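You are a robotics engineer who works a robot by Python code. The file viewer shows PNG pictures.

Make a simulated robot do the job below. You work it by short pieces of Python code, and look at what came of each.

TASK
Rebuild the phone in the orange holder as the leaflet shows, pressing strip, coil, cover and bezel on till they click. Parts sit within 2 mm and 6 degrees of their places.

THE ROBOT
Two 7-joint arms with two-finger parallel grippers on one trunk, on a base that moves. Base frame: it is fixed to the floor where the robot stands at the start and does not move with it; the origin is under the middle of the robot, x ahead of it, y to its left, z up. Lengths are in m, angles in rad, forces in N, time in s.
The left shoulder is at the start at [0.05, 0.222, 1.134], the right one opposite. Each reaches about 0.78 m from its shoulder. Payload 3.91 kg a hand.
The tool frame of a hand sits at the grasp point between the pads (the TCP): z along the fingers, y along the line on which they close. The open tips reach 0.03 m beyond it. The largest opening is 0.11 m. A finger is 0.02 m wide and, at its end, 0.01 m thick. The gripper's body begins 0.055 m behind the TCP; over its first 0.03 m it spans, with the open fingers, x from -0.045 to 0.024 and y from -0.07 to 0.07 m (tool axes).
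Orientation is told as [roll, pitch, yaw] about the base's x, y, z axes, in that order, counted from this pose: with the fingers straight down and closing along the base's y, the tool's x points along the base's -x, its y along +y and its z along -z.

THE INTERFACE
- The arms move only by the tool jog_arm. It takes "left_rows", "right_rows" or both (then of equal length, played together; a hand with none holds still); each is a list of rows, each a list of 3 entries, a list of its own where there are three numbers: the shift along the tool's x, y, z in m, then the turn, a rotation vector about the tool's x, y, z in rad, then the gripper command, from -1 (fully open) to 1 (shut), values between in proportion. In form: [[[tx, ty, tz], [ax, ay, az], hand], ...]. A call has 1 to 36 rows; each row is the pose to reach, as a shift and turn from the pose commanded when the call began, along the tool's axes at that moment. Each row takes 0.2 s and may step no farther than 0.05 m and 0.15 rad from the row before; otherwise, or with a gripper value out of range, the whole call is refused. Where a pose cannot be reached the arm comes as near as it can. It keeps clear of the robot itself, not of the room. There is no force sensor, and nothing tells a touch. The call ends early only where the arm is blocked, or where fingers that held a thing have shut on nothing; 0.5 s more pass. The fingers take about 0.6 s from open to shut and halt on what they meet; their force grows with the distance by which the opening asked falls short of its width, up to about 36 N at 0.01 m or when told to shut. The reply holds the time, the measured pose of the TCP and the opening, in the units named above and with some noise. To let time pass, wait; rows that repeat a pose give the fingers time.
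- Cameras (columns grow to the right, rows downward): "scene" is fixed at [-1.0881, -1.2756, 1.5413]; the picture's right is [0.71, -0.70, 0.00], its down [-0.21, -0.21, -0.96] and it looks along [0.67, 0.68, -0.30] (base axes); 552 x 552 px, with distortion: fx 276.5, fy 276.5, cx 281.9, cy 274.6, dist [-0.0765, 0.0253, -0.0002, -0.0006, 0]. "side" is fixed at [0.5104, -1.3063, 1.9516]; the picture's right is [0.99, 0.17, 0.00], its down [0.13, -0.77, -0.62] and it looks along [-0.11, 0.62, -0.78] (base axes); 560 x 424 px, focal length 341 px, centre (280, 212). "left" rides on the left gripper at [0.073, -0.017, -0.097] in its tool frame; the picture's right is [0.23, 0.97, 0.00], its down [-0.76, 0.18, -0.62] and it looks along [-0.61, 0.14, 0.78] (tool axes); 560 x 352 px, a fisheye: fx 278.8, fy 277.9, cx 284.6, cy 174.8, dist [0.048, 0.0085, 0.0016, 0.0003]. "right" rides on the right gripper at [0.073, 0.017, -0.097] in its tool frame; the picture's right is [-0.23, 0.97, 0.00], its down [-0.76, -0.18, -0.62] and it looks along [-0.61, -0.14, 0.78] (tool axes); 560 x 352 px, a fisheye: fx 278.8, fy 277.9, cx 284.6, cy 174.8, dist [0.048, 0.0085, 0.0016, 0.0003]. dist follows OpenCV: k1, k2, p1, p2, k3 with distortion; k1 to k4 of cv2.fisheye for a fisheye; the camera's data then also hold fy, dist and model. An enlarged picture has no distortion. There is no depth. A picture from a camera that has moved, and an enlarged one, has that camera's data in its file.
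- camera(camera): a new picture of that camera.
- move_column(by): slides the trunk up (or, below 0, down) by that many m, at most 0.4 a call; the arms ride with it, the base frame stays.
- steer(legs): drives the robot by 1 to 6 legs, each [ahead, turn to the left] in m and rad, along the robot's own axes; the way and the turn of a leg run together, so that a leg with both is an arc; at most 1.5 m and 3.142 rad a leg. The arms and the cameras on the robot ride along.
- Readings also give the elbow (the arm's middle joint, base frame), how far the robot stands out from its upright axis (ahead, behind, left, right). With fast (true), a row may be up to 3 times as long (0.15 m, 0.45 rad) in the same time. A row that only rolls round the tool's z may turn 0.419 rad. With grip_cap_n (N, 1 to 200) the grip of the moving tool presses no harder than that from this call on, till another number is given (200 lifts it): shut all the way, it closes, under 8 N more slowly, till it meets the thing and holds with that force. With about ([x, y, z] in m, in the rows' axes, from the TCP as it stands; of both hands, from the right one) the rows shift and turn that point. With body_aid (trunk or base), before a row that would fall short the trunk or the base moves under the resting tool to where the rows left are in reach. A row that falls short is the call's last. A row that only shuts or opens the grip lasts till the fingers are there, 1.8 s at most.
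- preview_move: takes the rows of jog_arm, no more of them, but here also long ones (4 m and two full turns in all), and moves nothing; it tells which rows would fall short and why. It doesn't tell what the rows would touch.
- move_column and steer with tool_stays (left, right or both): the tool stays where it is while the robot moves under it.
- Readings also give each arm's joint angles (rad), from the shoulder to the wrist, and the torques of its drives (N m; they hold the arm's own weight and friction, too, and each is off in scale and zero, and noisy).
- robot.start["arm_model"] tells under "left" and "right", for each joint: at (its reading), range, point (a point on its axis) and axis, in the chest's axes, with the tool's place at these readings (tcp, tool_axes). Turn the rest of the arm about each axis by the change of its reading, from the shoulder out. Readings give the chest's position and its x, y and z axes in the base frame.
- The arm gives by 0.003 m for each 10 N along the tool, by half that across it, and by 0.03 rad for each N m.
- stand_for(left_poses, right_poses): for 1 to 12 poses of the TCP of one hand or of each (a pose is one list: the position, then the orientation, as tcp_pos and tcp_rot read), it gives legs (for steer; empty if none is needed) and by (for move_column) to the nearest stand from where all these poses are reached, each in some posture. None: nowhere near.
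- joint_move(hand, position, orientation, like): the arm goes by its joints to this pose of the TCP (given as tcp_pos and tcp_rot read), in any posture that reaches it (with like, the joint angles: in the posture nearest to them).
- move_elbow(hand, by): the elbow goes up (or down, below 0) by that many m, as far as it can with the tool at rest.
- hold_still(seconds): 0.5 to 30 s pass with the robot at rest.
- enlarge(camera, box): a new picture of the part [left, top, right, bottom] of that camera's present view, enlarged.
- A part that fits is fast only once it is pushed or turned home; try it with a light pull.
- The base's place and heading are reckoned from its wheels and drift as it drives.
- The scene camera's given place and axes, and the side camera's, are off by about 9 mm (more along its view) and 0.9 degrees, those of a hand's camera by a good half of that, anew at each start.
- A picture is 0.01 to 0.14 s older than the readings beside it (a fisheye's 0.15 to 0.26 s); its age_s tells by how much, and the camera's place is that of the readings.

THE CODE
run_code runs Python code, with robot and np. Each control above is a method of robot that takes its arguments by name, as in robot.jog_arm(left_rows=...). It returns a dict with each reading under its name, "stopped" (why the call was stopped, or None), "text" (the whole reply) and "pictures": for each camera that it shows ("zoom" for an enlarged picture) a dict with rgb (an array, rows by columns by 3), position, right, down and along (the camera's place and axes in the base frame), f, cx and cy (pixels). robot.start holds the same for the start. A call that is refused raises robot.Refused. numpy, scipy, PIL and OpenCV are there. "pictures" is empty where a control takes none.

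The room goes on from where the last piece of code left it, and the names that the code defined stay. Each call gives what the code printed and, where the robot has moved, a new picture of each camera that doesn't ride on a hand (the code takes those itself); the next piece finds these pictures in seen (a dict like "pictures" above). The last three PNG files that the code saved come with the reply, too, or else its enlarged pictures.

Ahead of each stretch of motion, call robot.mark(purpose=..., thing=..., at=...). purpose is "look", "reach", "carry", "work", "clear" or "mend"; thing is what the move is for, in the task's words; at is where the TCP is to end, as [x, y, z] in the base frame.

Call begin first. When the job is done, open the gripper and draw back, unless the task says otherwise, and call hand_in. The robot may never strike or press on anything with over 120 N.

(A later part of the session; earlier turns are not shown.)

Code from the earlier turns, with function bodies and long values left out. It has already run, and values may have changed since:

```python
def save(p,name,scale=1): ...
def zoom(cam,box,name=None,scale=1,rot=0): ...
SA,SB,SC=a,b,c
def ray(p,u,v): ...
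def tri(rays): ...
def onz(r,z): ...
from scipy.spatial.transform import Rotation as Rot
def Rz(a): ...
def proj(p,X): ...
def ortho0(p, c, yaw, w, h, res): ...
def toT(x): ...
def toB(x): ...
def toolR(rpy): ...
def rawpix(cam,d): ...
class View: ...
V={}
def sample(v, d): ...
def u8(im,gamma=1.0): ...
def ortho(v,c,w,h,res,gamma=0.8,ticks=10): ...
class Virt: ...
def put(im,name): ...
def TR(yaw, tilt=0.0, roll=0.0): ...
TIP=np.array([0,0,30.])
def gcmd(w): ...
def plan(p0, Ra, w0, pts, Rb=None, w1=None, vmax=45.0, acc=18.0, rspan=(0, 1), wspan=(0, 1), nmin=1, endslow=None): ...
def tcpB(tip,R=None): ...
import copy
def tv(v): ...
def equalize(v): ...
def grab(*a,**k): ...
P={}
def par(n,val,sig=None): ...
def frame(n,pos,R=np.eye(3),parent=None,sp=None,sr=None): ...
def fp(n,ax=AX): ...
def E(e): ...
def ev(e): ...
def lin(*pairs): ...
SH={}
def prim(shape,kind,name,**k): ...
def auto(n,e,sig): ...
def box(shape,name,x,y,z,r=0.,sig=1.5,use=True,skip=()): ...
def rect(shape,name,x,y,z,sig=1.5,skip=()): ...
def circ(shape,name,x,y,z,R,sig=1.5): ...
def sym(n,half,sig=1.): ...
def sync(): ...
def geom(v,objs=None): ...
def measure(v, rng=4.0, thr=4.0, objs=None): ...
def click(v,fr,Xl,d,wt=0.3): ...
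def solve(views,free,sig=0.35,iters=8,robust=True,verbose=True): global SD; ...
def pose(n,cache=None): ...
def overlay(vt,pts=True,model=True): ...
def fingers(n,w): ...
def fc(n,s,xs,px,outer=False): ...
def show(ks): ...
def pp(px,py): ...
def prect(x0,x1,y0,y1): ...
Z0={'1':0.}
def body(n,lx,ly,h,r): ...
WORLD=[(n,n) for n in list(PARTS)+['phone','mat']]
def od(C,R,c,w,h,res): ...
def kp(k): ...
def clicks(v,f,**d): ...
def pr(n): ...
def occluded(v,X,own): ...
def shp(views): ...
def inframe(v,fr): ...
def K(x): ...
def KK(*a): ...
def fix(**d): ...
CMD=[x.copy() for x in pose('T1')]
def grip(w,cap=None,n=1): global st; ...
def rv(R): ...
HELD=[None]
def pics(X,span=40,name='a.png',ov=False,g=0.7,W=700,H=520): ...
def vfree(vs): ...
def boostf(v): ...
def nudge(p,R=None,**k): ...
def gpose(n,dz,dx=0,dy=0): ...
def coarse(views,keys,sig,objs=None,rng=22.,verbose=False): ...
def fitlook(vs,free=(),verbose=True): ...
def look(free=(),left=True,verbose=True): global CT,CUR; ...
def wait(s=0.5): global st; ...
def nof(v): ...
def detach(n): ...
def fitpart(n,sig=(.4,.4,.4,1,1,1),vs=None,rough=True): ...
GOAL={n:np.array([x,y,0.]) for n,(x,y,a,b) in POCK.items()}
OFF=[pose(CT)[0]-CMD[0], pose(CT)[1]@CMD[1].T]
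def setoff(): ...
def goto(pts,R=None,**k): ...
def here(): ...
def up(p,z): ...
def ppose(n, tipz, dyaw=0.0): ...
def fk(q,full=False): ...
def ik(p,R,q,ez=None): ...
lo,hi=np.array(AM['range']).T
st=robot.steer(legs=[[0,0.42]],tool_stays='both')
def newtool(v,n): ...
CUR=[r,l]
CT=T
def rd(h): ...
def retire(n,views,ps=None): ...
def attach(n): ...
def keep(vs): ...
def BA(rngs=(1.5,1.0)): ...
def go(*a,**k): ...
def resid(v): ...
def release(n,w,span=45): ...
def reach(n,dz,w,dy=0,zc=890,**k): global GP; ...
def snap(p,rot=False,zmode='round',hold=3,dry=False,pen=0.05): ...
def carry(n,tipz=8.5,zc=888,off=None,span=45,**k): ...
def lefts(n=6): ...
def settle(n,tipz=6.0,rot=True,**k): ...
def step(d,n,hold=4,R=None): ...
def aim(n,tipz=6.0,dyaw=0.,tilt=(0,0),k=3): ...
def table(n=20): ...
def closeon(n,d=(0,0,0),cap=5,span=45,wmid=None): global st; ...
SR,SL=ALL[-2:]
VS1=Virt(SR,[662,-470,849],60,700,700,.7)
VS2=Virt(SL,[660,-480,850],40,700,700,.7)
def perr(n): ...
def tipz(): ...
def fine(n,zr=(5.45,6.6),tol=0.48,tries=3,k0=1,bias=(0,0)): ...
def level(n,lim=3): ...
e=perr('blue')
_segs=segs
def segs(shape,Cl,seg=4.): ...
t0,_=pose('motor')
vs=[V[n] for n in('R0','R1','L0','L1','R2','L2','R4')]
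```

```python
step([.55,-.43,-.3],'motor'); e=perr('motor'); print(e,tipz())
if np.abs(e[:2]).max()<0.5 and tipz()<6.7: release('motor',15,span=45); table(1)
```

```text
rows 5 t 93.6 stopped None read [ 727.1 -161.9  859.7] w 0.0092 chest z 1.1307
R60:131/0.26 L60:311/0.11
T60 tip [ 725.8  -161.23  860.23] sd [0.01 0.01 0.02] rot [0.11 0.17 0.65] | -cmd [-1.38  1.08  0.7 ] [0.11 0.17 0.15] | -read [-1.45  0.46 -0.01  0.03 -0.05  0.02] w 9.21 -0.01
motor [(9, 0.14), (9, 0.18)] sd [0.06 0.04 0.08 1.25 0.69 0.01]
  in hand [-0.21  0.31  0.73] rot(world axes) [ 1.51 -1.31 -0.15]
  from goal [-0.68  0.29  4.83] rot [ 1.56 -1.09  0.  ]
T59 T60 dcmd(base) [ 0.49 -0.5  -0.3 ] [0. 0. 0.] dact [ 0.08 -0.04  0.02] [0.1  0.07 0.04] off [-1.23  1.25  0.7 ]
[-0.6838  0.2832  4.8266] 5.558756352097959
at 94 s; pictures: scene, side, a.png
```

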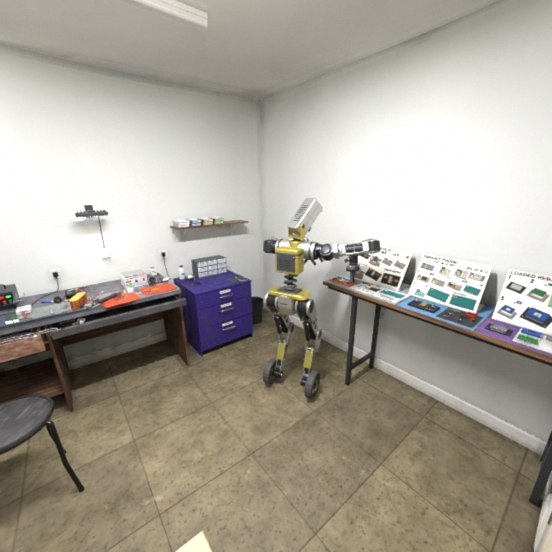

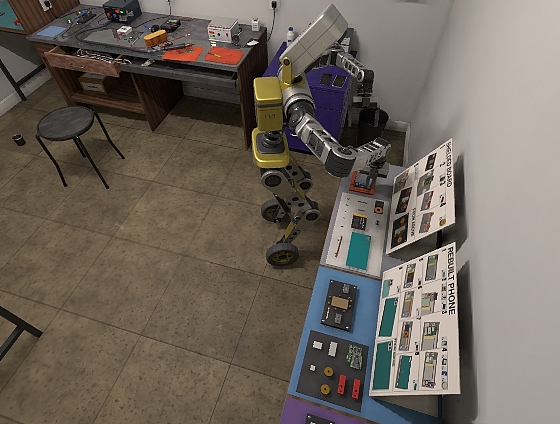

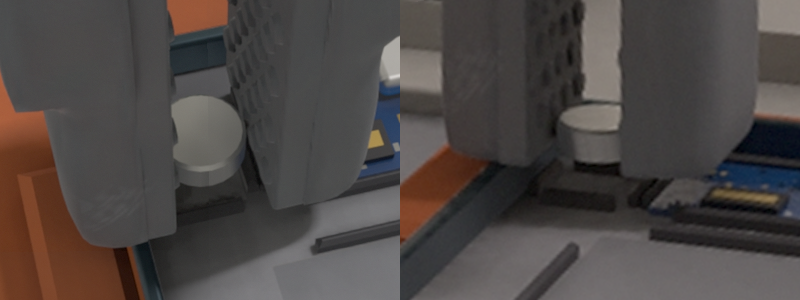

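```python
step([0,0,1.0],'motor'); e=perr('motor'); print(e,tipz())
if np.abs(e[:2]).max()<0.5 and tipz()<6.9: release('motor',15,span=45); table(1)
```

```text
rows 5 t 94.7 stopped None read [ 727.5 -163.3  859.2] w 0.0092 chest z 1.1307
R61:130/0.25 L61:312/0.11
T61 tip [ 726.55 -161.91  860.28] sd [0.01 0.01 0.02] rot [0.07 0.13 0.61] | -cmd [-0.62  0.41 -0.25] [0.07 0.13 0.11] | -read [-0.28  0.69  0.64 -0.03 -0.03 -0.01] w 9.24 -0.01
motor [(9, 0.13), (9, 0.14)] sd [0.06 0.05 0.08 1.26 0.69 0.01]
  in hand [-0.22  0.3   0.76] rot(world axes) [ 1.84 -1.17 -0.15]
  from goal [ 0.06 -0.4   4.84] rot [ 1.85 -0.99 -0.04]
T60 T61 dcmd(base) [0. 0. 1.] [0. 0. 0.] dact [ 0.66 -0.77  0.05] [-0.04 -0.04 -0.04] off [-0.57  0.48 -0.25]
[ 0.0546 -0.4056  4.844 ] 5.608901569488542
grip t 95.5 None 0.0152
R62:129/0.26 L62:331/0.12
T62 tip [ 726.54 -161.87  860.31] sd [0.02 0.01 0.02] rot [0.05 0.12 0.62] | -cmd [-0.64  0.44 -0.21] [0.05 0.12 0.12] | -read [-0.3   0.73  0.63 -0.05 -0.04 -0.  ] w 15.26 0.01
motor [(12, 0.09), (9, 0.12)] sd [0.04 0.08 0.1  1.43 1.11 0.01]
  from goal [-0.07  0.38 -0.31] rot [-0.41 -0.13  0.  ]
T61 T62 dcmd(base) [0. 0. 0.] [0. 0. 0.] dact [-0.01  0.04  0.04] [-0.02 -0.01  0.01] off [-0.58  0.52 -0.21]
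at 96 s; pictures: scene, side, a.png
```

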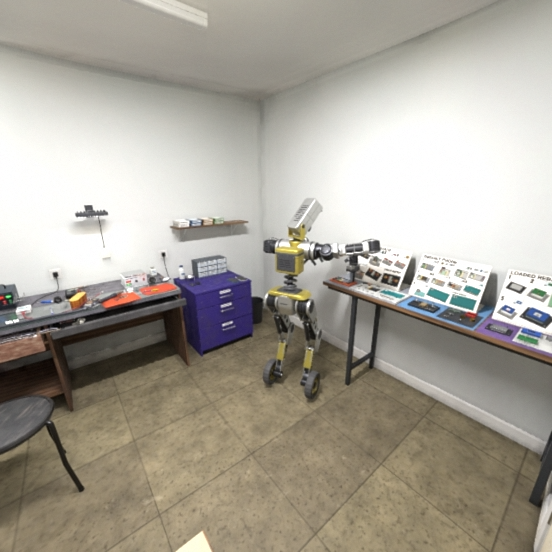

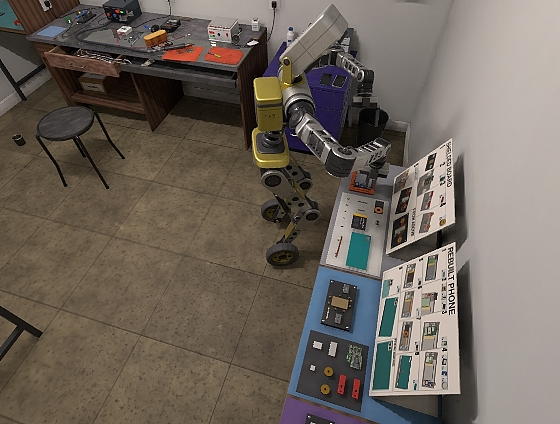

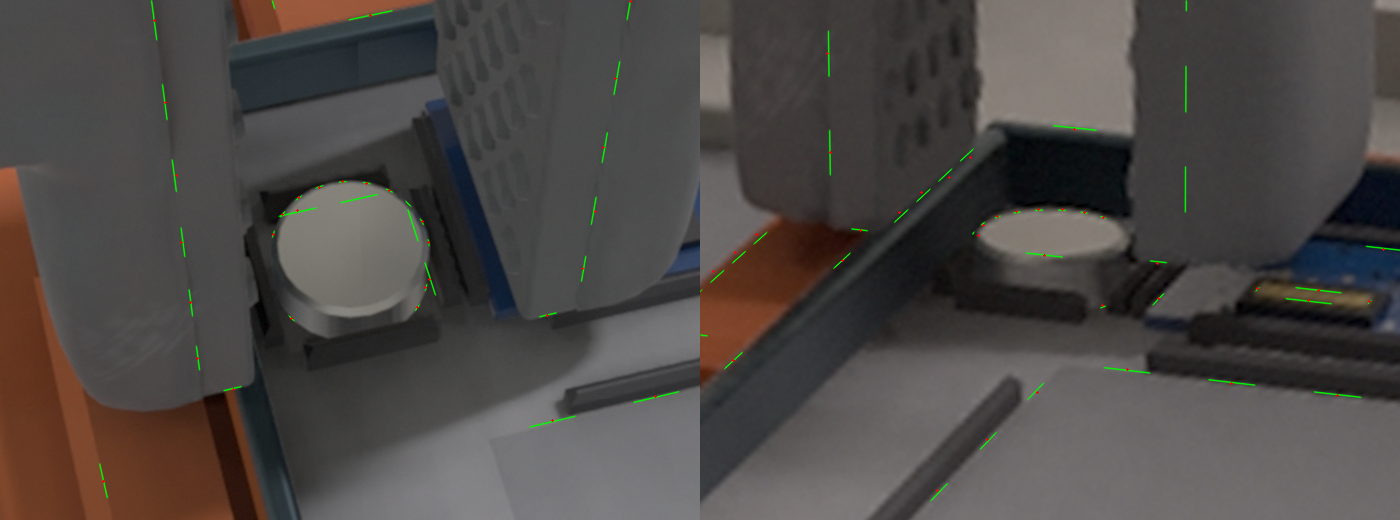

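```python
for q in SH['phone']:
    if q['name'] in('motor',): q['use']=False
OFF[0]=np.array([-0.4,0.9,-0.5])
reach('bat',1.7,68); pics(pose('bat')[0]+[0,0,2],100,W=500,H=350)
```

```text
rows 13 t 98.2 stopped None read [ 716.2 -365.3  855.4] w 0.0681 chest z 1.1306
R63:106/0.29 L63:410/0.10
T63 tip [ 714.22 -364.43  855.62] sd [0.01 0.01 0.02] rot [-0.06 -0.1   0.77] | -cmd [-0.33  0.21  0.48] [-0.06 -0.1   0.27] | -read [-1.11 -0.39 -0.35 -0.16 -0.15  0.15] w 68.07 0.01
bat [(42, 0.26), (40, 0.18)] sd [0.01 0.02 0.03 0.04 0.07 0.03]
  world [ 714.19 -363.72  852.98] [ 0.1  -0.05  0.55]
part moved [0.03 0.03 0.04] | tip - wanted [ 0.07 -0.69  0.98] [-0.06 -0.1   0.27] [-0.778, 1.025, 0.93, 1.967, -1.897, 1.778, -1.223]
at 98 s; pictures: scene, side, a.png
```

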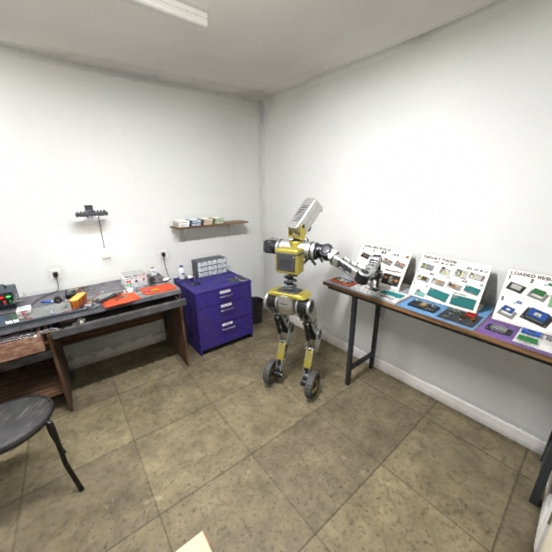

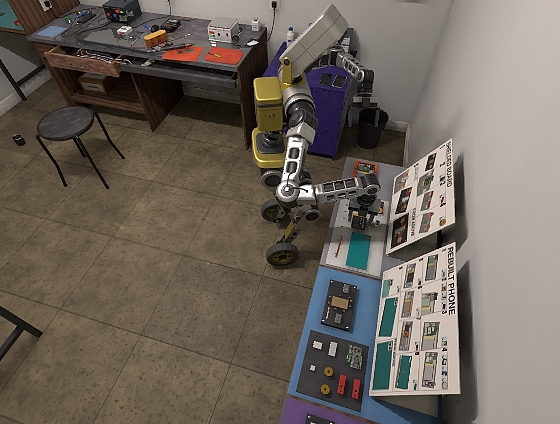

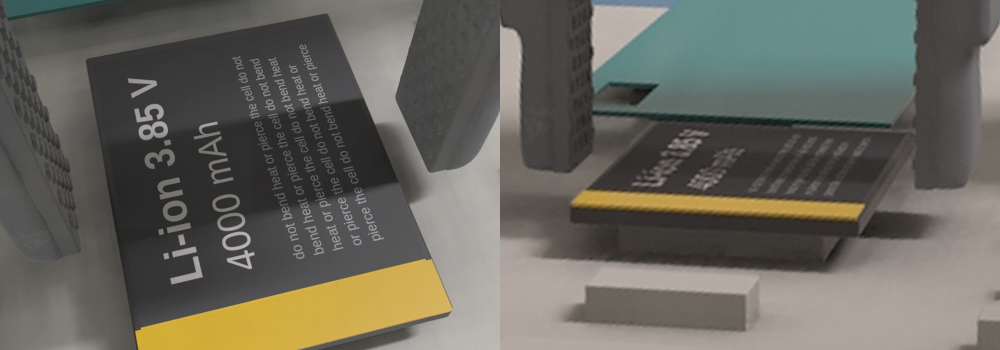

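```python
closeon('bat',[0,.3,-1.1],cap=8,span=100)
if 0.054<st['right_grip_width']<0.0565 and level('bat',2) and P['bat.z']<2.2:
    carry('bat',7.6,off=[-0.4,0.3,0.2],span=100,zc=884); table(1)
```

```text
close t 99.9 None 0.0557
R64:67/0.29 L64:364/0.11
T64 tip [ 714.96 -363.66  853.67] sd [0.03 0.04 0.03] rot [-0.03  0.08  0.69] | -cmd [ 0.4   0.68 -0.37] [-0.03  0.08  0.19] | -read [-0.6   0.69 -0.58 -0.09 -0.04  0.08] w 55.59 -0.01
bat [(37, 0.15), (31, 0.2)] sd [0.02 0.02 0.04 0.09 0.04 0.03]
  in hand [0.03 0.17 0.73] rot(world axes) [ 0.23 -0.03  0.09]
  world [ 715.12 -363.62  852.94] [0.2  0.05 0.77]
T63 T64 dcmd(base) [ 0.04  0.3  -1.1 ] [0. 0. 0.] dact [ 0.83  0.68 -1.95] [ 0.05  0.18 -0.08] off [ 0.48  0.63 -0.37]
rows 14 t 102.8 stopped None read [ 694.6 -109.8  862.3] w 0.0557 chest z 1.1303
chest moved [ 0.   0.  -0.3] [-0.869, 2.023, 0.569, 2.265, -1.566, 1.121, -0.171]
R65:152/0.30 L65:272/0.12
T65 tip [ 693.6  -109.83  863.52] sd [0.01 0.01 0.02] rot [0.08 0.04 0.62] | -cmd [0.51 1.52 1.43] [0.08 0.04 0.12] | -read [-0.25 -0.18  0.02  0.06 -0.07 -0.02] w 55.69 0.03
bat [(37, 0.37), (32, 0.16)] sd [0.02 0.02 0.03 0.08 0.04 0.03]
  in hand [-0.1   0.2   0.92] rot(world axes) [-0.07 -0.21  0.17]
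  from goal [0.96 1.09 7.91] rot [-0.04 -0.13  0.28]
T64 T65 dcmd(base) [ 10.71 253.67   8.05] [0.   0.   0.01] dact [ 10.93 254.49   9.84] [ 0.11 -0.05 -0.07] off [0.7  1.45 1.43]
at 103 s; pictures: scene, side, a.png
```

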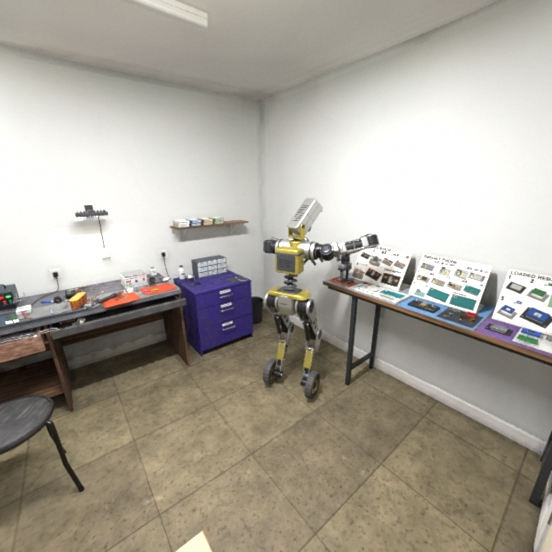

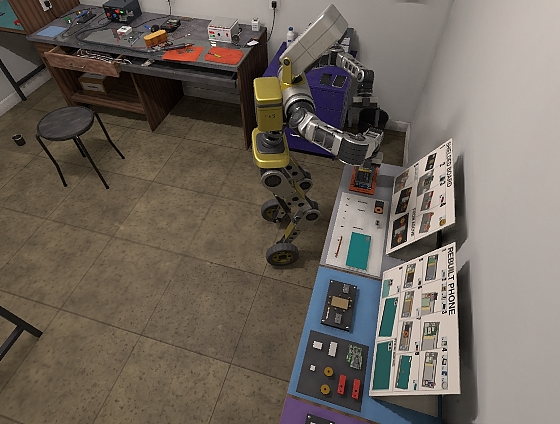

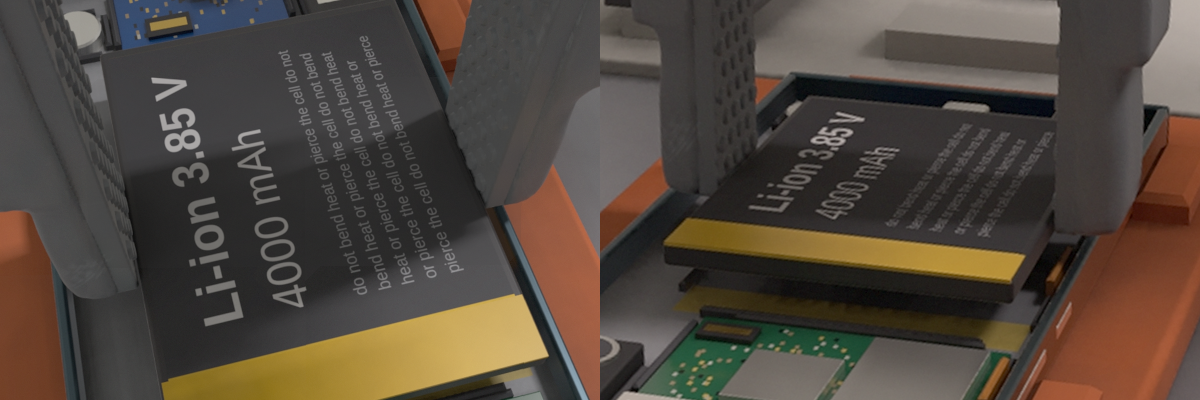

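```python
if fine('bat',zr=(5.65,6.8),tol=0.45,tries=2): release('bat',62,span=100); table(1)
```

```text
== err [0.95 1.09 7.91] tipz 8.83
steps [-0. -1. -3.] expect 0.33
rows 5 t 103.9 stopped None read [ 694.2 -111.9  859.2] w 0.0557 chest z 1.1303
R66:155/0.27 L66:275/0.11
T66 tip [ 692.71 -111.12  860.01] sd [0.01 0.01 0.02] rot [0.04 0.05 0.67] | -cmd [0.15 0.9  0.77] [0.04 0.05 0.16] | -read [-1.92  0.25  0.33 -0.   -0.07  0.06] w 55.69 0.03
bat [(37, 0.19), (31, 0.13)] sd [0.02 0.02 0.03 0.08 0.04 0.03]
  in hand [-0.05  0.21  0.8 ] rot(world axes) [-0.   -0.21  0.2 ]
  from goal [ 0.06 -0.15  4.53] rot [-0.02 -0.12  0.36]
T65 T66 dcmd(base) [-0.6  -0.6  -2.85] [0. 0. 0.] dact [-1.05 -1.17 -3.5 ] [-0.05  0.01  0.05] off [0.26 0.87 0.77]
== err [ 0.06 -0.15  4.53] tipz 5.32
steps [-0.  0.  1.] expect 0.15
rows 5 t 105.0 stopped None read [ 694.3 -111.9  859.2] w 0.0557 chest z 1.1303
R67:154/0.29 L67:283/0.11
T67 tip [ 692.79 -111.06  860.09] sd [0.01 0.01 0.02] rot [0.04 0.04 0.67] | -cmd [0.41 1.27 0.32] [0.04 0.04 0.16] | -read [-1.89  0.3   0.4  -0.   -0.07  0.06] w 55.68 0.03
bat [(37, 0.19), (31, 0.21)] sd [0.02 0.02 0.03 0.08 0.04 0.03]
  in hand [-0.05  0.1   0.79] rot(world axes) [-0.02  0.06  0.04]
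  from goal [ 0.04 -0.09  4.6 ] rot [-0.04  0.14  0.2 ]
T66 T67 dcmd(base) [-0.22 -0.29  0.52] [0. 0. 0.] dact [0.09 0.05 0.07] [-0.   -0.01 -0.  ] off [0.57 1.21 0.32]
== err [ 0.03 -0.09  4.6 ] tipz 5.4
at 105 s; pictures: scene, side, a.png
```

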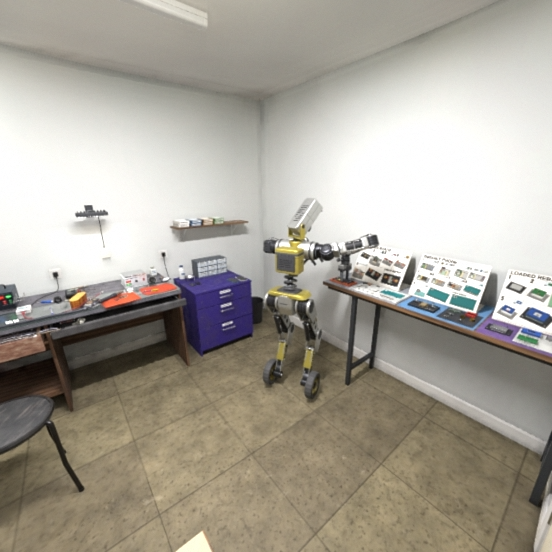

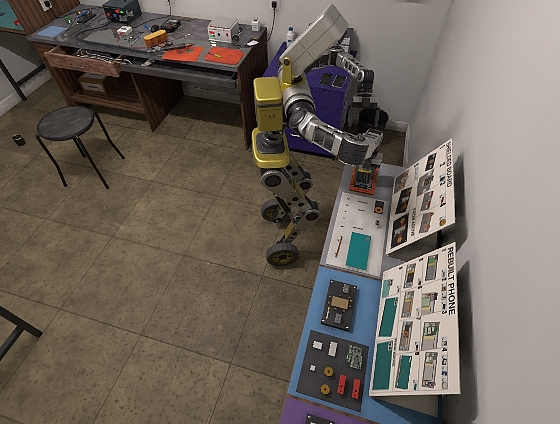

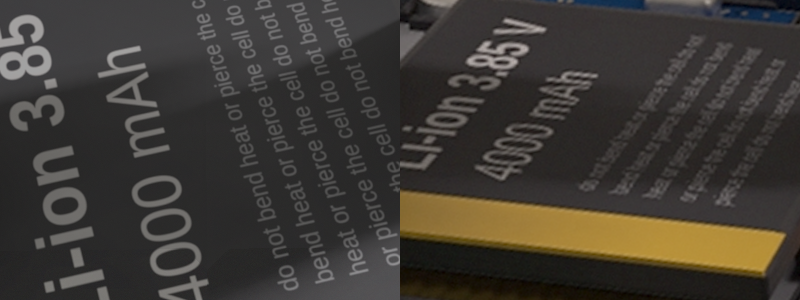

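```python
release('bat',62,span=110); table(1)
```

```text
grip t 105.8 None 0.0626
R68:165/0.27 L68:299/0.12
T68 tip [ 692.8  -111.06  860.14] sd [0.01 0.01 0.02] rot [ 0.07 -0.02  0.66] | -cmd [0.42 1.27 0.38] [ 0.07 -0.02  0.16] | -read [-1.88  0.3   0.46  0.03 -0.13  0.06] w 62.63 0.05
bat [(31, 0.14), (25, 0.22)] sd [0.02 0.02 0.04 0.04 0.08 0.04]
  from goal [ 0.29 -0.1  -0.15] rot [0.03 0.14 0.03]
T67 T68 dcmd(base) [0. 0. 0.] [0. 0. 0.] dact [ 0.01 -0.01  0.06] [ 0.02 -0.06 -0.  ] off [0.58 1.21 0.38]
at 106 s; pictures: scene, side, a.png
```

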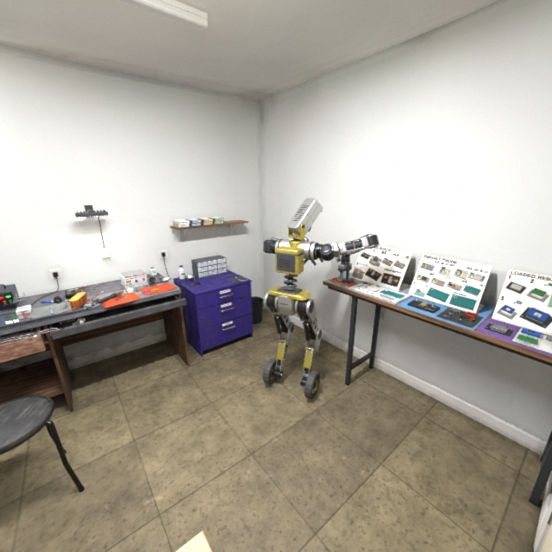

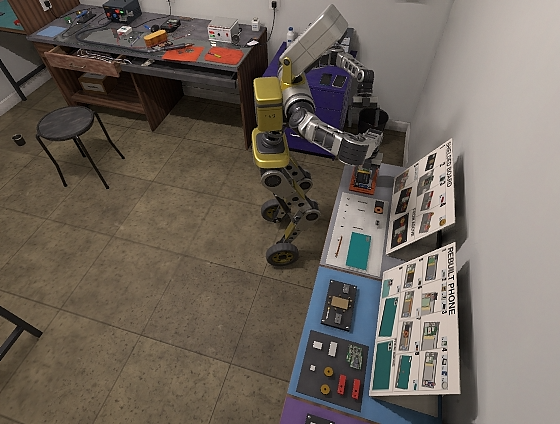

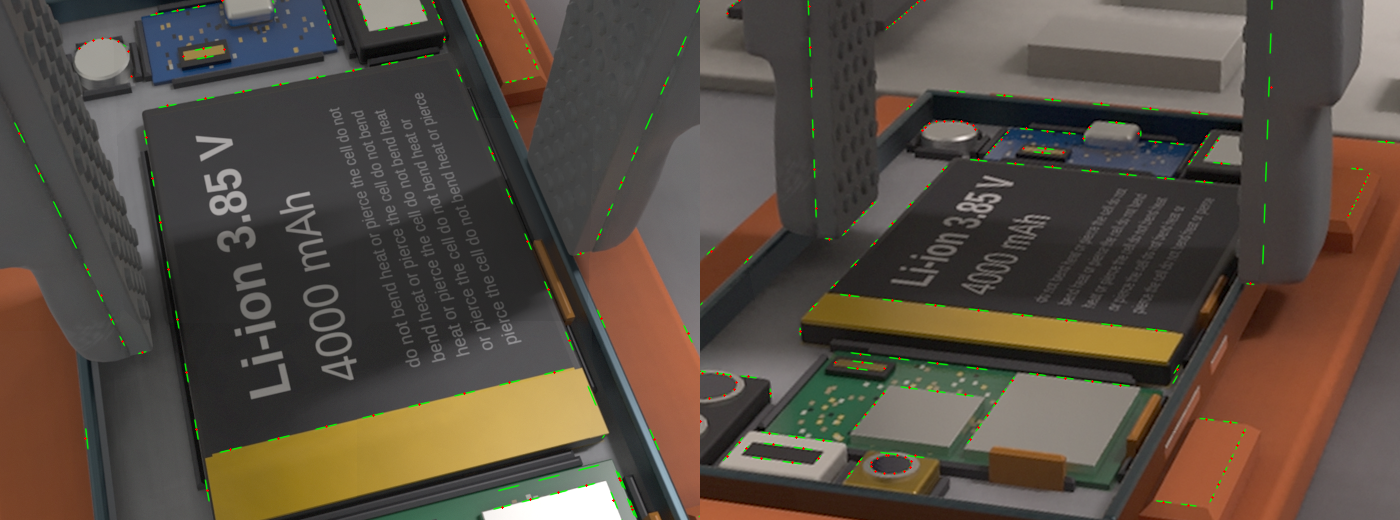

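```python
SH['strip']=[]
sx=sym('strip.hx',4.5,.3);sy=sym('strip.hy',50,.3);par('strip.p',2.0,.4);par('strip.t',2.3,.4);par('strip.s',2.45,.4);par('strip.yi',45,.3)
box('strip','rib',sx,({'strip.yi':-1},'strip.yi'),('strip.p','strip.t'),skip=('y',))
for s in(1,-1):
    box('strip','plug%d'%s,sx,({'strip.yi':s},{'strip.hy':s})[::s],(Z0,'strip.s'),skip=('y0z1',) if s>0 else ('y1z1',))
    rect('strip','st%d'%s,sx,({'strip.yi':s},{'strip.hy':s})[::s],'strip.s',skip=('x0','x1','y1' if s>0 else 'y0'))
frame('strip',[658,-500,849],Rz(np.radians(-2))@Rot.from_euler('y',48,degrees=True).as_matrix(),sp=5,sr=10)
SH['post']=[];box('post','b',sym('post.hx',3,1),sym('post.hy',4,1),(K(-7.3),Z0),skip=('z0',))
frame('postL',[653,-467,852.9],Rz(.008),sp=3,sr=.01);frame('postR',[653.5,-535,852.9],Rz(.008),sp=3,sr=.01)
def cp(v,name):
    w=copy.copy(v);w.name=name;w.ms=[];w.clicks=[];w.objs=list(v.objs)+[('strip','strip'),('postL','post'),('postR','post')];V[name]=w;return w
a=cp(SR,'sR');b=cp(SL,'sL');c=cp(V['S0'],'sS');d=cp(V['R0'],'sR0');e_=cp(V['L1'],'sL1');f_=cp(V['L0'],'sL0')
for X,px in(([-4.5,50,2.45],(416,466)),([-4.5,45,2.45],(410,421)),([-4.5,50,0],(439,481)),([4.5,50,0],(364,545))): click(a,'strip',X,VS1.dirs(*px))
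for X,px in(([-4.5,50,2.45],(337,377)),([-4.5,50,0],(374,399)),([4.5,50,2.45],(229,506)),([-4.5,-50,2.45],(548,50))): click(b,'strip',X,VS2.dirs(*px))
sd=lambda a,b:np.array([(a/2-SC['cx'])/SC['f'],(b/2-SC['cy'])/SC['f'],1])
for X,px in(([-4.5,50,2.45],(398,190)),([4.5,-50,2.45],(333,504))): click(c,'strip',X,sd(*px))
click(c,'postL',[0,0,0],sd(360,237));click(c,'postR',[0,0,0],sd(317,428));click(a,'postL',[0,0,0],VS1.dirs(483,305));click(b,'postL',[0,0,0],VS2.dirs(488,318));click(b,'postR',['post.hx','post.hy',0],VS2.dirs(521,110))
FS=fp('strip')+fp('postL')[:3]+fp('postR')[:3]
solve([a,b,c],FS,robust=False)
for n in('strip','postL','postR'): pr(n)
vs=[a,b,c,d,e_,f_]
for rng in(2.5,1.5,1):
    for v in vs: measure(v,rng*(.4 if v.cam=='side' else .6 if v.cam=='left' else 1),2.5,objs=v.objs[-3:])
    solve(vs,FS+shp(vs))
for n in('strip','postL','postR','mat','cover'): pr(n)
show(shp(vs)+fp('strip'))
put(np.hstack([overlay(Virt(a,[660,-465,849],45,480,480,.7)),overlay(Virt(d,[660,-465,849],50,480,480,.7)),overlay(Virt(c,[660,-500,849],90,480,480,.7))]),'a.png')
```

```text
sR:0/0.23 sL:0/0.24 sS:0/0.19
strip [ 657.4  -499.29  849.62] [ 0.47 50.37 -1.77]
postL [ 650.96 -468.43  854.73] [0.   0.   0.46]
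postR [ 651.58 -532.75  854.58] [0.   0.   0.46]
sR:12/0.25 sL:28/0.15 sS:43/0.09 sR0:23/0.08 sL1:30/0.15 sL0:9/0.09
sR:12/0.22 sL:27/0.13 sS:42/0.08 sR0:22/0.08 sL1:29/0.12 sL0:9/0.11
sR:12/0.21 sL:27/0.12 sS:41/0.08 sR0:22/0.06 sL1:26/0.12 sL0:9/0.08
strip [ 657.32 -499.66  849.32] [ 0.03 50.54 -2.07]
postL [ 650.98 -468.17  855.08] [0.   0.   0.46]
postR [ 651.69 -532.1   854.8 ] [0.   0.   0.46]
mat [ 722.51 -399.64  845.65] [ 0.01 -0.09  0.47]
cover [ 733.4  -497.3   853.05] [-0.09 -0.07  0.38]
{'post.hx': (2.97, 0.04), 'post.hy': (3.89, 0.11), 'strip.hx': (4.48, 0.08), 'strip.hy': (50.09, 0.11), 'strip.p': (2.02, 0.08), 'strip.s': (2.87, 0.08), 'strip.t': (2.68, 0.12), 'strip.yi': (44.96, 0.12), 'strip.x': (657.32, 0.08), 'strip.y': (-499.66, 0.11), 'strip.z': (849.32, 0.1), 'strip.rx': (0.11, 0.11), 'strip.ry': (2.54, 0.79), 'strip.rz': (-0.1, 0.07)}
at 106 s; pictures: a.png
```

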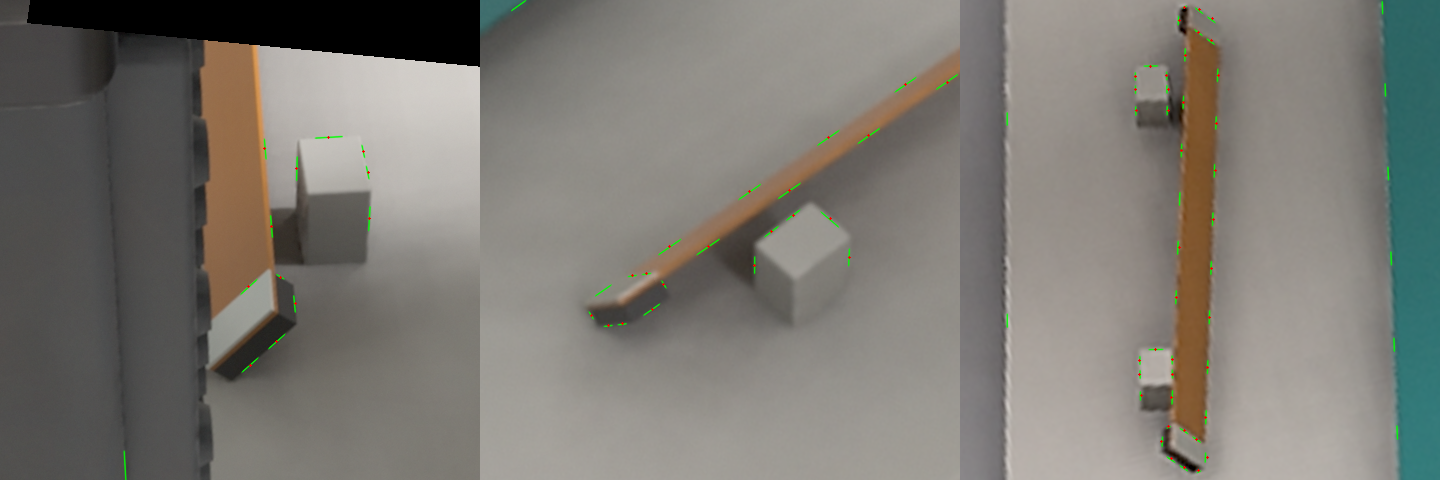

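```python
for o in(('strip','strip'),('postL','post'),('postR','post')):
    if o not in WORLD: WORLD.append(o)
ts,Rs=pose('strip'); tp,Rp=pose('phone')
cm=pose('main')[0]+pose('main')[1]@np.array([18.5,-9,2]); cb=pose('blue')[0]+pose('blue')[1]@np.array([7,4.5,2])
print(Rp.T@(cm-tp),Rp.T@(cb-tp))
GOAL['strip']=np.array([10.25,-12.5,1.9])
TH1=11.
Rpick=TR(-180-2.07,TH1)
corner=np.array([-9.8,0,0])
Ppick=ts+Rs@np.array([-2.6,0,0.0])-Rpick@corner
print(Ppick,'low corner z',(Ppick+Rpick@np.array([9.8,0,0]))[2])
Rplace=Rp@Rs.T@Rpick; Pplace=tp+Rp@GOAL['strip']+Rp@Rs.T@(Ppick-ts); print(Pplace,rv(Rplace@TR(-180).T))
def chain(legs):
    rows=[];p,R=CMD[0],CMD[1]; tcp0=p-R@TIP; Ra=R
    for pts,Rb in legs:
        for r in plan(p,R,50,pts,Rb):
            tcp=p-R@TIP+R@np.array(r[0])*1000; Rr=R@Rot.from_rotvec(r[1]).as_matrix()
            rows.append([list(map(float,Ra.T@(tcp-tcp0)/1000)),list(map(float,Rot.from_matrix(Ra.T@Rr).as_rotvec())),0.])
        p,R=np.array(pts[-1],float),Rb
    k=int(np.ceil(len(rows)/36)); return rows[::-1][::k][::-1]
rows=chain([([up(CMD[0],895),up(Ppick,895),Ppick],Rpick),([up(Ppick,900),up(Pplace,900),Pplace],Rplace)])
print(len(rows),robot.preview_move(right_rows=rows)['text'])
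for ez in(1030,1100,1180,1240): print(ik(Pplace,Rplace,np.array([-.8,1.8,.5,2.4,-1.5,1.1,1.3]),ez).round(2))
put(np.zeros((8,8,3),np.uint8),'a.png')
```

```text
[10.3444 34.6794  1.7497] [ 10.2607 -59.7404   1.993 ]
[ 665.2859 -499.9481  849.4564] low corner z 847.5864884957733
[ 713.0639 -112.3444  862.8433] [  0.1944 -39.5868   0.4776]
33 right hand would fall short: row 27, 28, 29, 30, 31, 32, 33 (row 27: joint 4 at its end (1 is at the shoulder); short by 0.032 m and 0.052 rad; the last pose is in reach with the trunk moved by 0.05 m; with body_aid the robot looks for a place from which the rows are in reach)
[-2.7   1.91  2.21  2.61 -2.82  1.65  1.6 ]
[-1.8   1.86  1.25  2.61 -2.75  1.55  1.87]
[-1.14  2.08  0.53  2.61 -2.7   1.41  2.18]
[-0.95  2.35  0.28  2.61 -2.7   1.28  2.46]
at 106 s; pictures: scene, side, a.png
```

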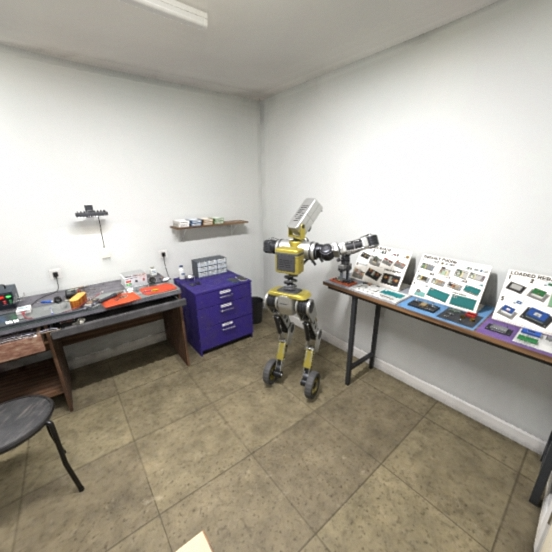

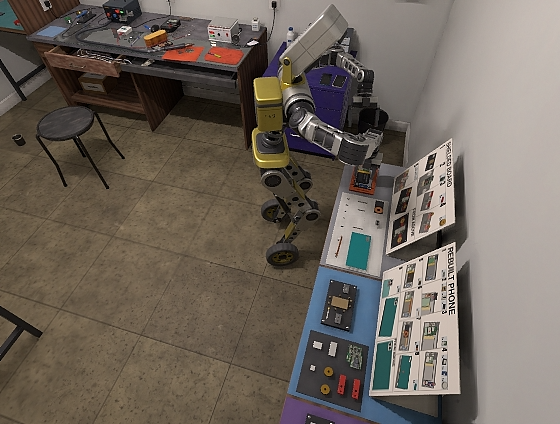

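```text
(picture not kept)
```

```python
def margin(p,R,dz,q0):
    best=None
    for ez in(1020,1080,1130,1180,1220,1250):
        q=ik(np.array(p)-[0,0,dz],R,np.array(q0),ez); m=np.minimum(q-lo,hi-q).min()
        if best is None or m>best[0]: best=(m,ez,q)
    return round(best[0],2),best[1],best[2].round(2)
for dz in(0,60,90):
    print('trunk',dz)
    for tl in(-25,-32,-38):
        for z in(862,885): print('  ',tl,z,margin([713,-112,z],TR(-179.5,tl),dz,[-.8,1.8,.5,2.4,-2,1.1,1.8]))
    print('   corner',margin([728,-32,861],TR(-89.5),dz,[-.9,2.3,.6,2,-1.4,1,0]))
    print('   pick',margin(Ppick,Rpick,dz,[-.9,.9,1.1,1.8,-1.9,1.8,0]))
```

```text
trunk 0
   -25 862 (np.float64(0.01), 1250, array([-0.77,  2.22,  0.31,  2.5 , -2.26,  1.01,  2.05]))
   -25 885 (np.float64(-0.01), 1250, array([-0.69,  2.16,  0.34,  2.52, -2.15,  1.07,  1.94]))
   -32 862 (np.float64(-0.05), 1250, array([-0.84,  2.29,  0.28,  2.56, -2.49,  1.11,  2.27]))
   -32 885 (np.float64(-0.08), 1250, array([-0.75,  2.2 ,  0.32,  2.59, -2.38,  1.15,  2.14]))
   -38 862 (np.float64(-0.09), 1250, array([-0.91,  2.38,  0.26,  2.6 , -2.66,  1.22,  2.46]))
   -38 885 (np.float64(-0.12), 1250, array([-0.82,  2.27,  0.31,  2.63, -2.56,  1.24,  2.31]))
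   corner (np.float64(0.12), 1250, array([-0.97,  2.45,  0.63,  2.02, -1.33,  0.93, -0.15]))
   pick (np.float64(0.06), 1020, array([-0.79,  0.99,  1.08,  1.56, -1.99,  1.95, -0.09]))
trunk 60
   -25 862 (np.float64(0.11), 1220, array([-1.04,  2.33,  0.3 ,  2.41, -2.52,  0.97,  2.28]))
   -25 885 (np.float64(0.07), 1220, array([-0.97,  2.23,  0.35,  2.45, -2.42,  1.03,  2.13]))
   -32 862 (np.float64(0.06), 1220, array([-1.09,  2.45,  0.25,  2.45, -2.72,  1.09,  2.53]))
   -32 885 (np.float64(0.02), 1220, array([-1.03,  2.31,  0.31,  2.5 , -2.63,  1.14,  2.36]))
   -38 862 (np.float64(-0.06), 1220, array([-1.15,  2.63,  0.18,  2.47, -2.84,  1.22,  2.79]))
   -38 885 (np.float64(-0.01), 1220, array([-1.09,  2.44,  0.26,  2.52, -2.78,  1.25,  2.57]))
   corner (np.float64(0.02), 1220, array([-1.13,  2.5 ,  0.59,  1.96, -1.46,  0.8 , -0.08]))
   pick (np.float64(0.27), 1020, array([-0.83,  0.99,  0.92,  1.5 , -1.97,  1.74, -0.08]))
trunk 90
   -25 862 (np.float64(0.03), 1220, array([-1.12,  2.52,  0.21,  2.34, -2.66,  0.89,  2.54]))
   -25 885 (np.float64(0.09), 1220, array([-1.06,  2.37,  0.28,  2.39, -2.55,  0.95,  2.33]))
   -32 862 (np.float64(-0.11), 1180, array([-1.26,  2.39,  0.33,  2.38, -2.79,  1.14,  2.49]))
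   -32 885 (np.float64(0.04), 1220, array([-1.11,  2.5 ,  0.22,  2.43, -2.75,  1.08,  2.6 ]))
   -38 862 (np.float64(-0.15), 1180, array([-1.3 ,  2.56,  0.24,  2.39, -2.89,  1.26,  2.74]))
   -38 885 (np.float64(-0.11), 1180, array([-1.26,  2.38,  0.34,  2.45, -2.86,  1.3 ,  2.53]))
   corner (np.float64(-0.05), 1220, array([-1.16,  2.62,  0.47,  1.92, -1.44,  0.64, -0.06]))
   pick (np.float64(0.33), 1020, array([-0.82,  1.  ,  0.81,  1.45, -1.95,  1.63, -0.08]))
at 106 s; pictures: none, as the robot has not moved
```

```python
Rpick=TR(-182.07,-12)
Ppick=np.array([661.0,ts[1]-0.13,846.7+2.04])
Rplace=TR(-179.5,-12); Pplace=np.array([714,-112.4,860.])
rows=chain([([up(CMD[0],895),up(Ppick,895),Ppick],Rpick),([up(Ppick,890),up(Pplace,890),Pplace],Rplace)])
pv=robot.preview_move(right_rows=rows)['text']; print(pv)
if pv.startswith('every'):
    OFF[0]=np.array([0.,0.8,0.3])
    robot.mark(purpose='reach',thing='strip',at=tcpB(Ppick,Rpick))
    goto([up(here(),892),up(Ppick,892),Ppick+[0,0,2.5]],Rpick,w=110,wspan=(.1,.7),rspan=(.08,.85),hold=3)
    look(); fitpart('strip',rough=False); print(pose(CT)[0]-Ppick,rv(pose(CT)[1]@Rpick.T),st['right_joint angles'])
    pics(pose('strip')[0],140,ov=True)
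```

```text
every row is in reach
rows 25 t 110.9 stopped None read [ 662.4 -500.4  849.6] w 0.1099 chest z 1.1311
R69:77/0.26 L69:373/0.11
T69 tip [ 661.36 -499.98  849.92] sd [0.02 0.02 0.03] rot [  9.01  -9.41 -91.48] | -cmd [ 0.36  0.61 -1.02] [-0.06  0.32  0.24] | -read [-0.5   0.16 -0.06  0.02  0.13  0.02] w 109.99 0.05
strip [(30, 0.12), (0, 0.0)] sd [0.05 0.09 0.14 0.42 0.36 0.15]
  world [ 657.3  -499.65  849.23] [ 0.99 50.95 -2.04]
[ 0.3615 -0.1873  1.1784] [-0.0555  0.3154  0.2359] [-0.826, 0.667, 1.299, 1.829, -2.044, 1.71, -0.199]
at 111 s; pictures: scene, side, a.png
```

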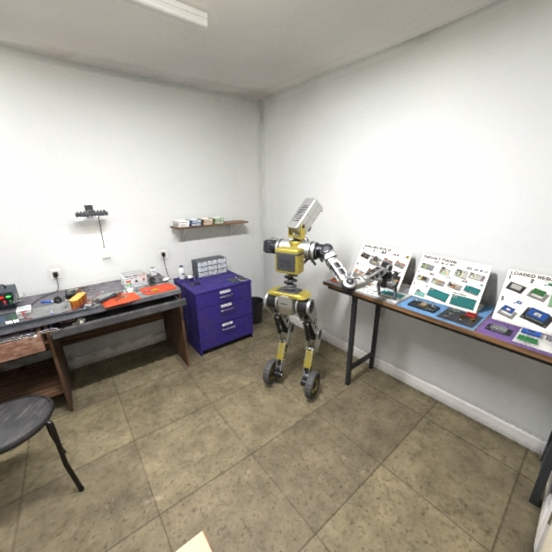

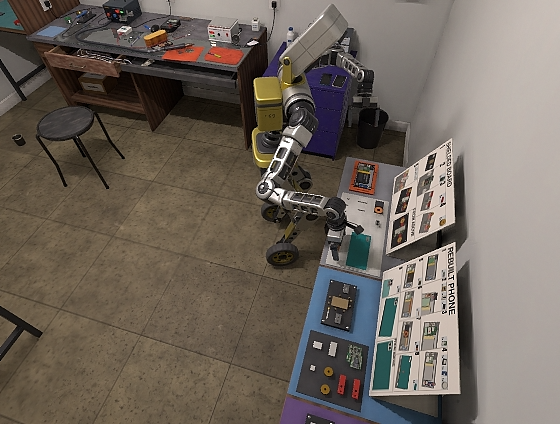

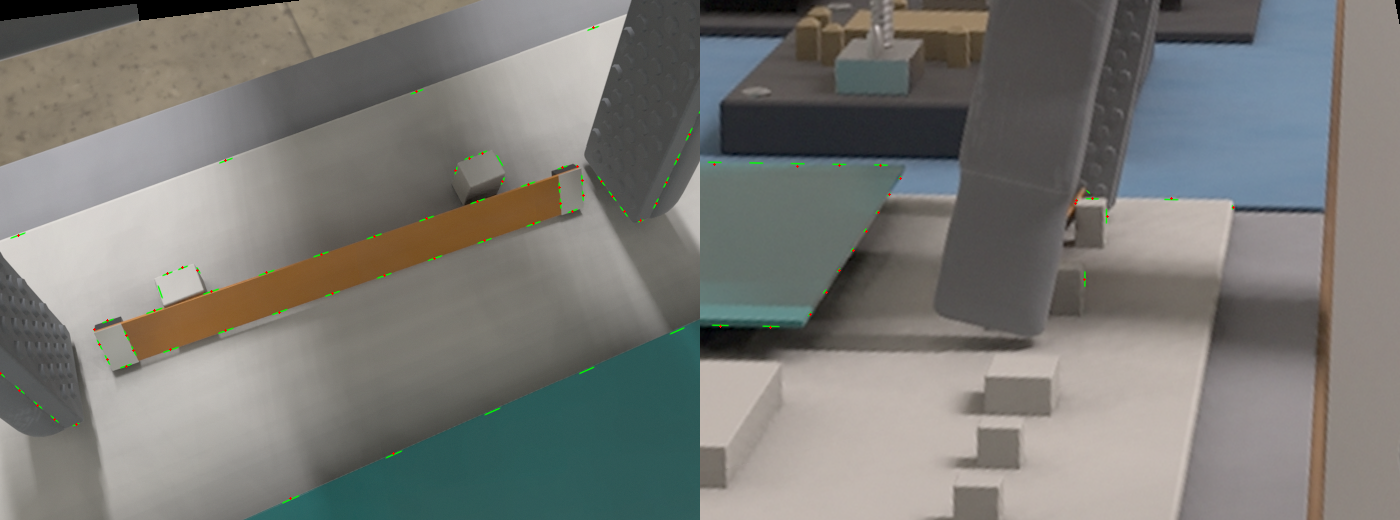

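```python
def fitpart(n,sig=(.4,.4,.4,1,1,1),vs=None,rough=True):
    vs=vs or CUR
    if rough: coarse(vs,fp(n),sig,[(n,n)])
    for rng in(1.6,1.1):
        for v in vs: measure(v,rng if v.cam=='right' else rng*.7,2.5,objs=[(n,n)])
        solve(vs,fp(n),verbose=False)
    e=[[abs(m['e']) for m in v.ms if m['fr']==n] for v in vs]
    t,R=pose(n);tt,Rt=pose(CT);tp,Rp=pose('phone')
    print(n,[(len(x),round(float(np.median(x or [0])),2)) for x in e],'sd',np.array([SD[k] for k in fp(n)]).round(2))
    print('  in hand',(Rt.T@(t-tt)).round(2))
    q=Rp.T@(t-tp)
    if n in GOAL and np.linalg.norm(q-GOAL[n])<45: print('  from goal',(q-GOAL[n]).round(2),'rot',rv(Rp.T@R).round(2))
    else: print('  world',t.round(2),Rot.from_matrix(R).as_euler('yxz',degrees=True)[[1,0,2]].round(2))
closeon('strip',cap=4,span=140)
if 0.098<st['right_grip_width']<0.101:
    robot.mark(purpose='work',thing='strip (draw it off its post so that it lies flat)',at=tcpB(pose(CT)[0]+[7,0,0],Rpick))
    go([CMD[0]+[7,-.2,0.6]],hold=2,nmin=3)
    look(); fitpart('strip'); pics(pose('strip')[0],140,W=600,H=400); table(1)
```

```text
close t 112.1 None 0.0998
R70:45/0.18 L70:375/0.11
T70 tip [ 661.41 -499.87  849.63] sd [0.02 0.03 0.04] rot [  9.16  -9.59 -91.6 ] | -cmd [ 0.41  0.72 -1.31] [-0.06  0.11  0.1 ] | -read [-0.33  0.28 -0.25  0.02 -0.08 -0.11] w 99.68 0.0
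strip [(24, 0.08), (0, 0.0)] sd [0.1  0.11 0.18 0.51 0.38 0.32]
  in hand [-3.51  0.07 -1.1 ]
  world [ 657.75 -499.82  849.98] [ 0.2  50.86 -2.25]
T69 T70 dcmd(base) [0. 0. 0.] [0. 0. 0.] dact [ 0.06  0.1  -0.29] [-0.03 -0.2  -0.13] off [ 0.5   0.66 -1.31]
rows 5 t 113.3 stopped None read [ 669.4 -500.6  850.6] w 0.0999 chest z 1.1311
R71:49/0.18 L71:376/0.11
T71 tip [ 668.81 -499.2   850.55] sd [0.02 0.02 0.04] rot [  9.06  -9.55 -91.59] | -cmd [ 0.81  1.59 -0.99] [-0.1   0.21  0.11] | -read [-0.96  0.79 -0.42 -0.04  0.04 -0.08] w 99.83 0.02
strip [(24, 0.08), (4, 0.18)] sd [0.04 0.05 0.07 0.17 0.34 0.11]
  in hand [-3.49  0.04 -1.12]
  world [ 665.16 -499.11  850.93] [ 0.12 50.95 -2.23]
T70 T71 dcmd(base) [ 6.92 -1.08  0.6 ] [0. 0. 0.] dact [ 7.42 -0.27  0.92] [-0.02  0.1   0.01] off [ 1.    1.48 -0.99]
at 113 s; pictures: scene, side, a.png
```

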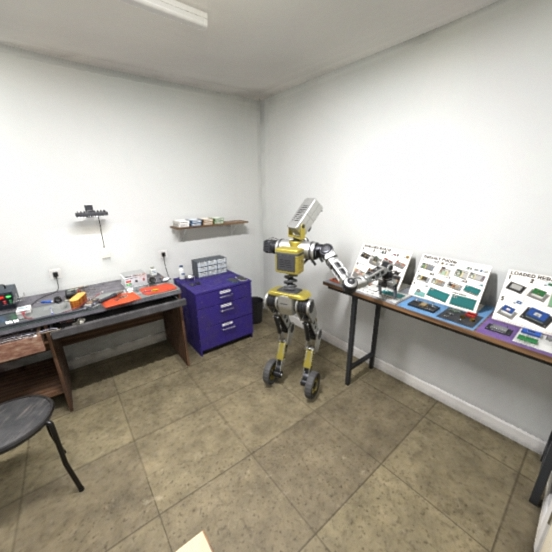

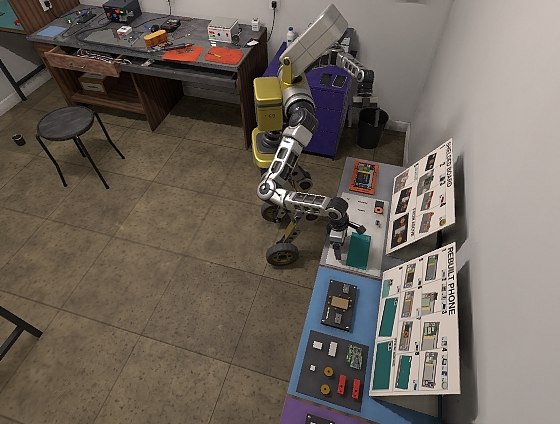

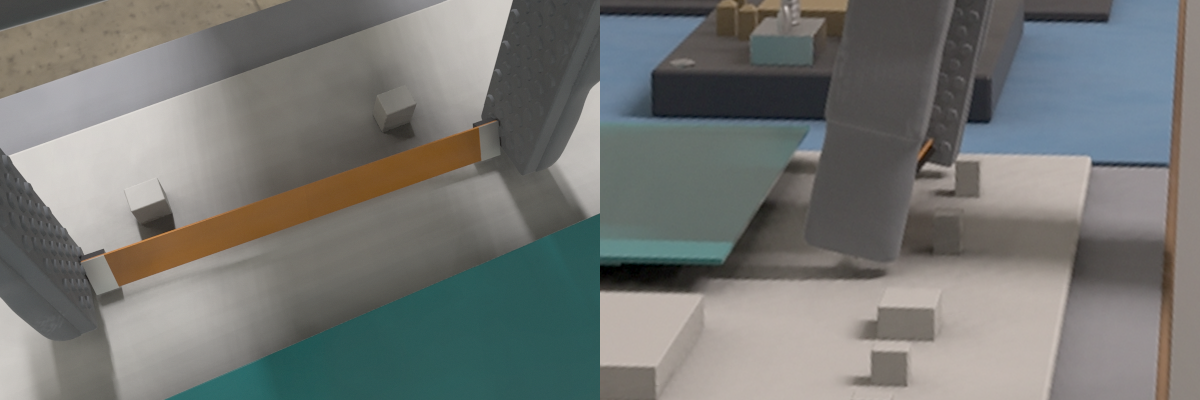

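```python
go([CMD[0]+[0,0,-1.6]],hold=0)
grip(107,n=2)
frame('strip',[663.5,-499.1,845.8],Rz(np.radians(-2.2)),sp=2,sr=[1,3,3]); HELD[0]=None
look(free=('strip',)); fitpart('strip',(1,.8,.2,.2,1,.6)); pics(pose('strip')[0],140,ov=True); table(1)
t,R=pose(CT); print([ (t+R@np.array([-9.8,s*50,0])).round(2) for s in(1,-1)])
```

```text
rows 1 t 113.7 stopped None read [ 669.9 -498.9  849.6] w 0.0999 chest z 1.1311
grip t 114.5 None 0.1066
R72:48/0.19 L72:375/0.11
T72 tip [ 668.79 -499.24  848.75] sd [0.02 0.02 0.04] rot [  9.12  -9.51 -91.61] | -cmd [ 0.79  1.55 -1.19] [-0.04  0.19  0.1 ] | -read [-0.56  1.09 -0.32  0.07  0.01 -0.08] w 106.73 0.02
strip [(30, 0.14), (11, 0.18)] sd [0.03 0.03 0.05 0.13 0.55 0.05]
  in hand [-5.89 -0.05  1.99]
  world [ 663.44 -499.    845.59] [-0.31  0.1  -2.19]
T71 T72 dcmd(base) [ 0.   0.  -1.6] [0. 0. 0.] dact [-0.02 -0.04 -1.81] [ 0.06 -0.02 -0.01] off [ 0.98  1.44 -1.19]
[array([ 657.48, -548.88,  846.78]), array([ 660.93, -448.94,  846.7 ])]
at 115 s; pictures: scene, side, a.png
```

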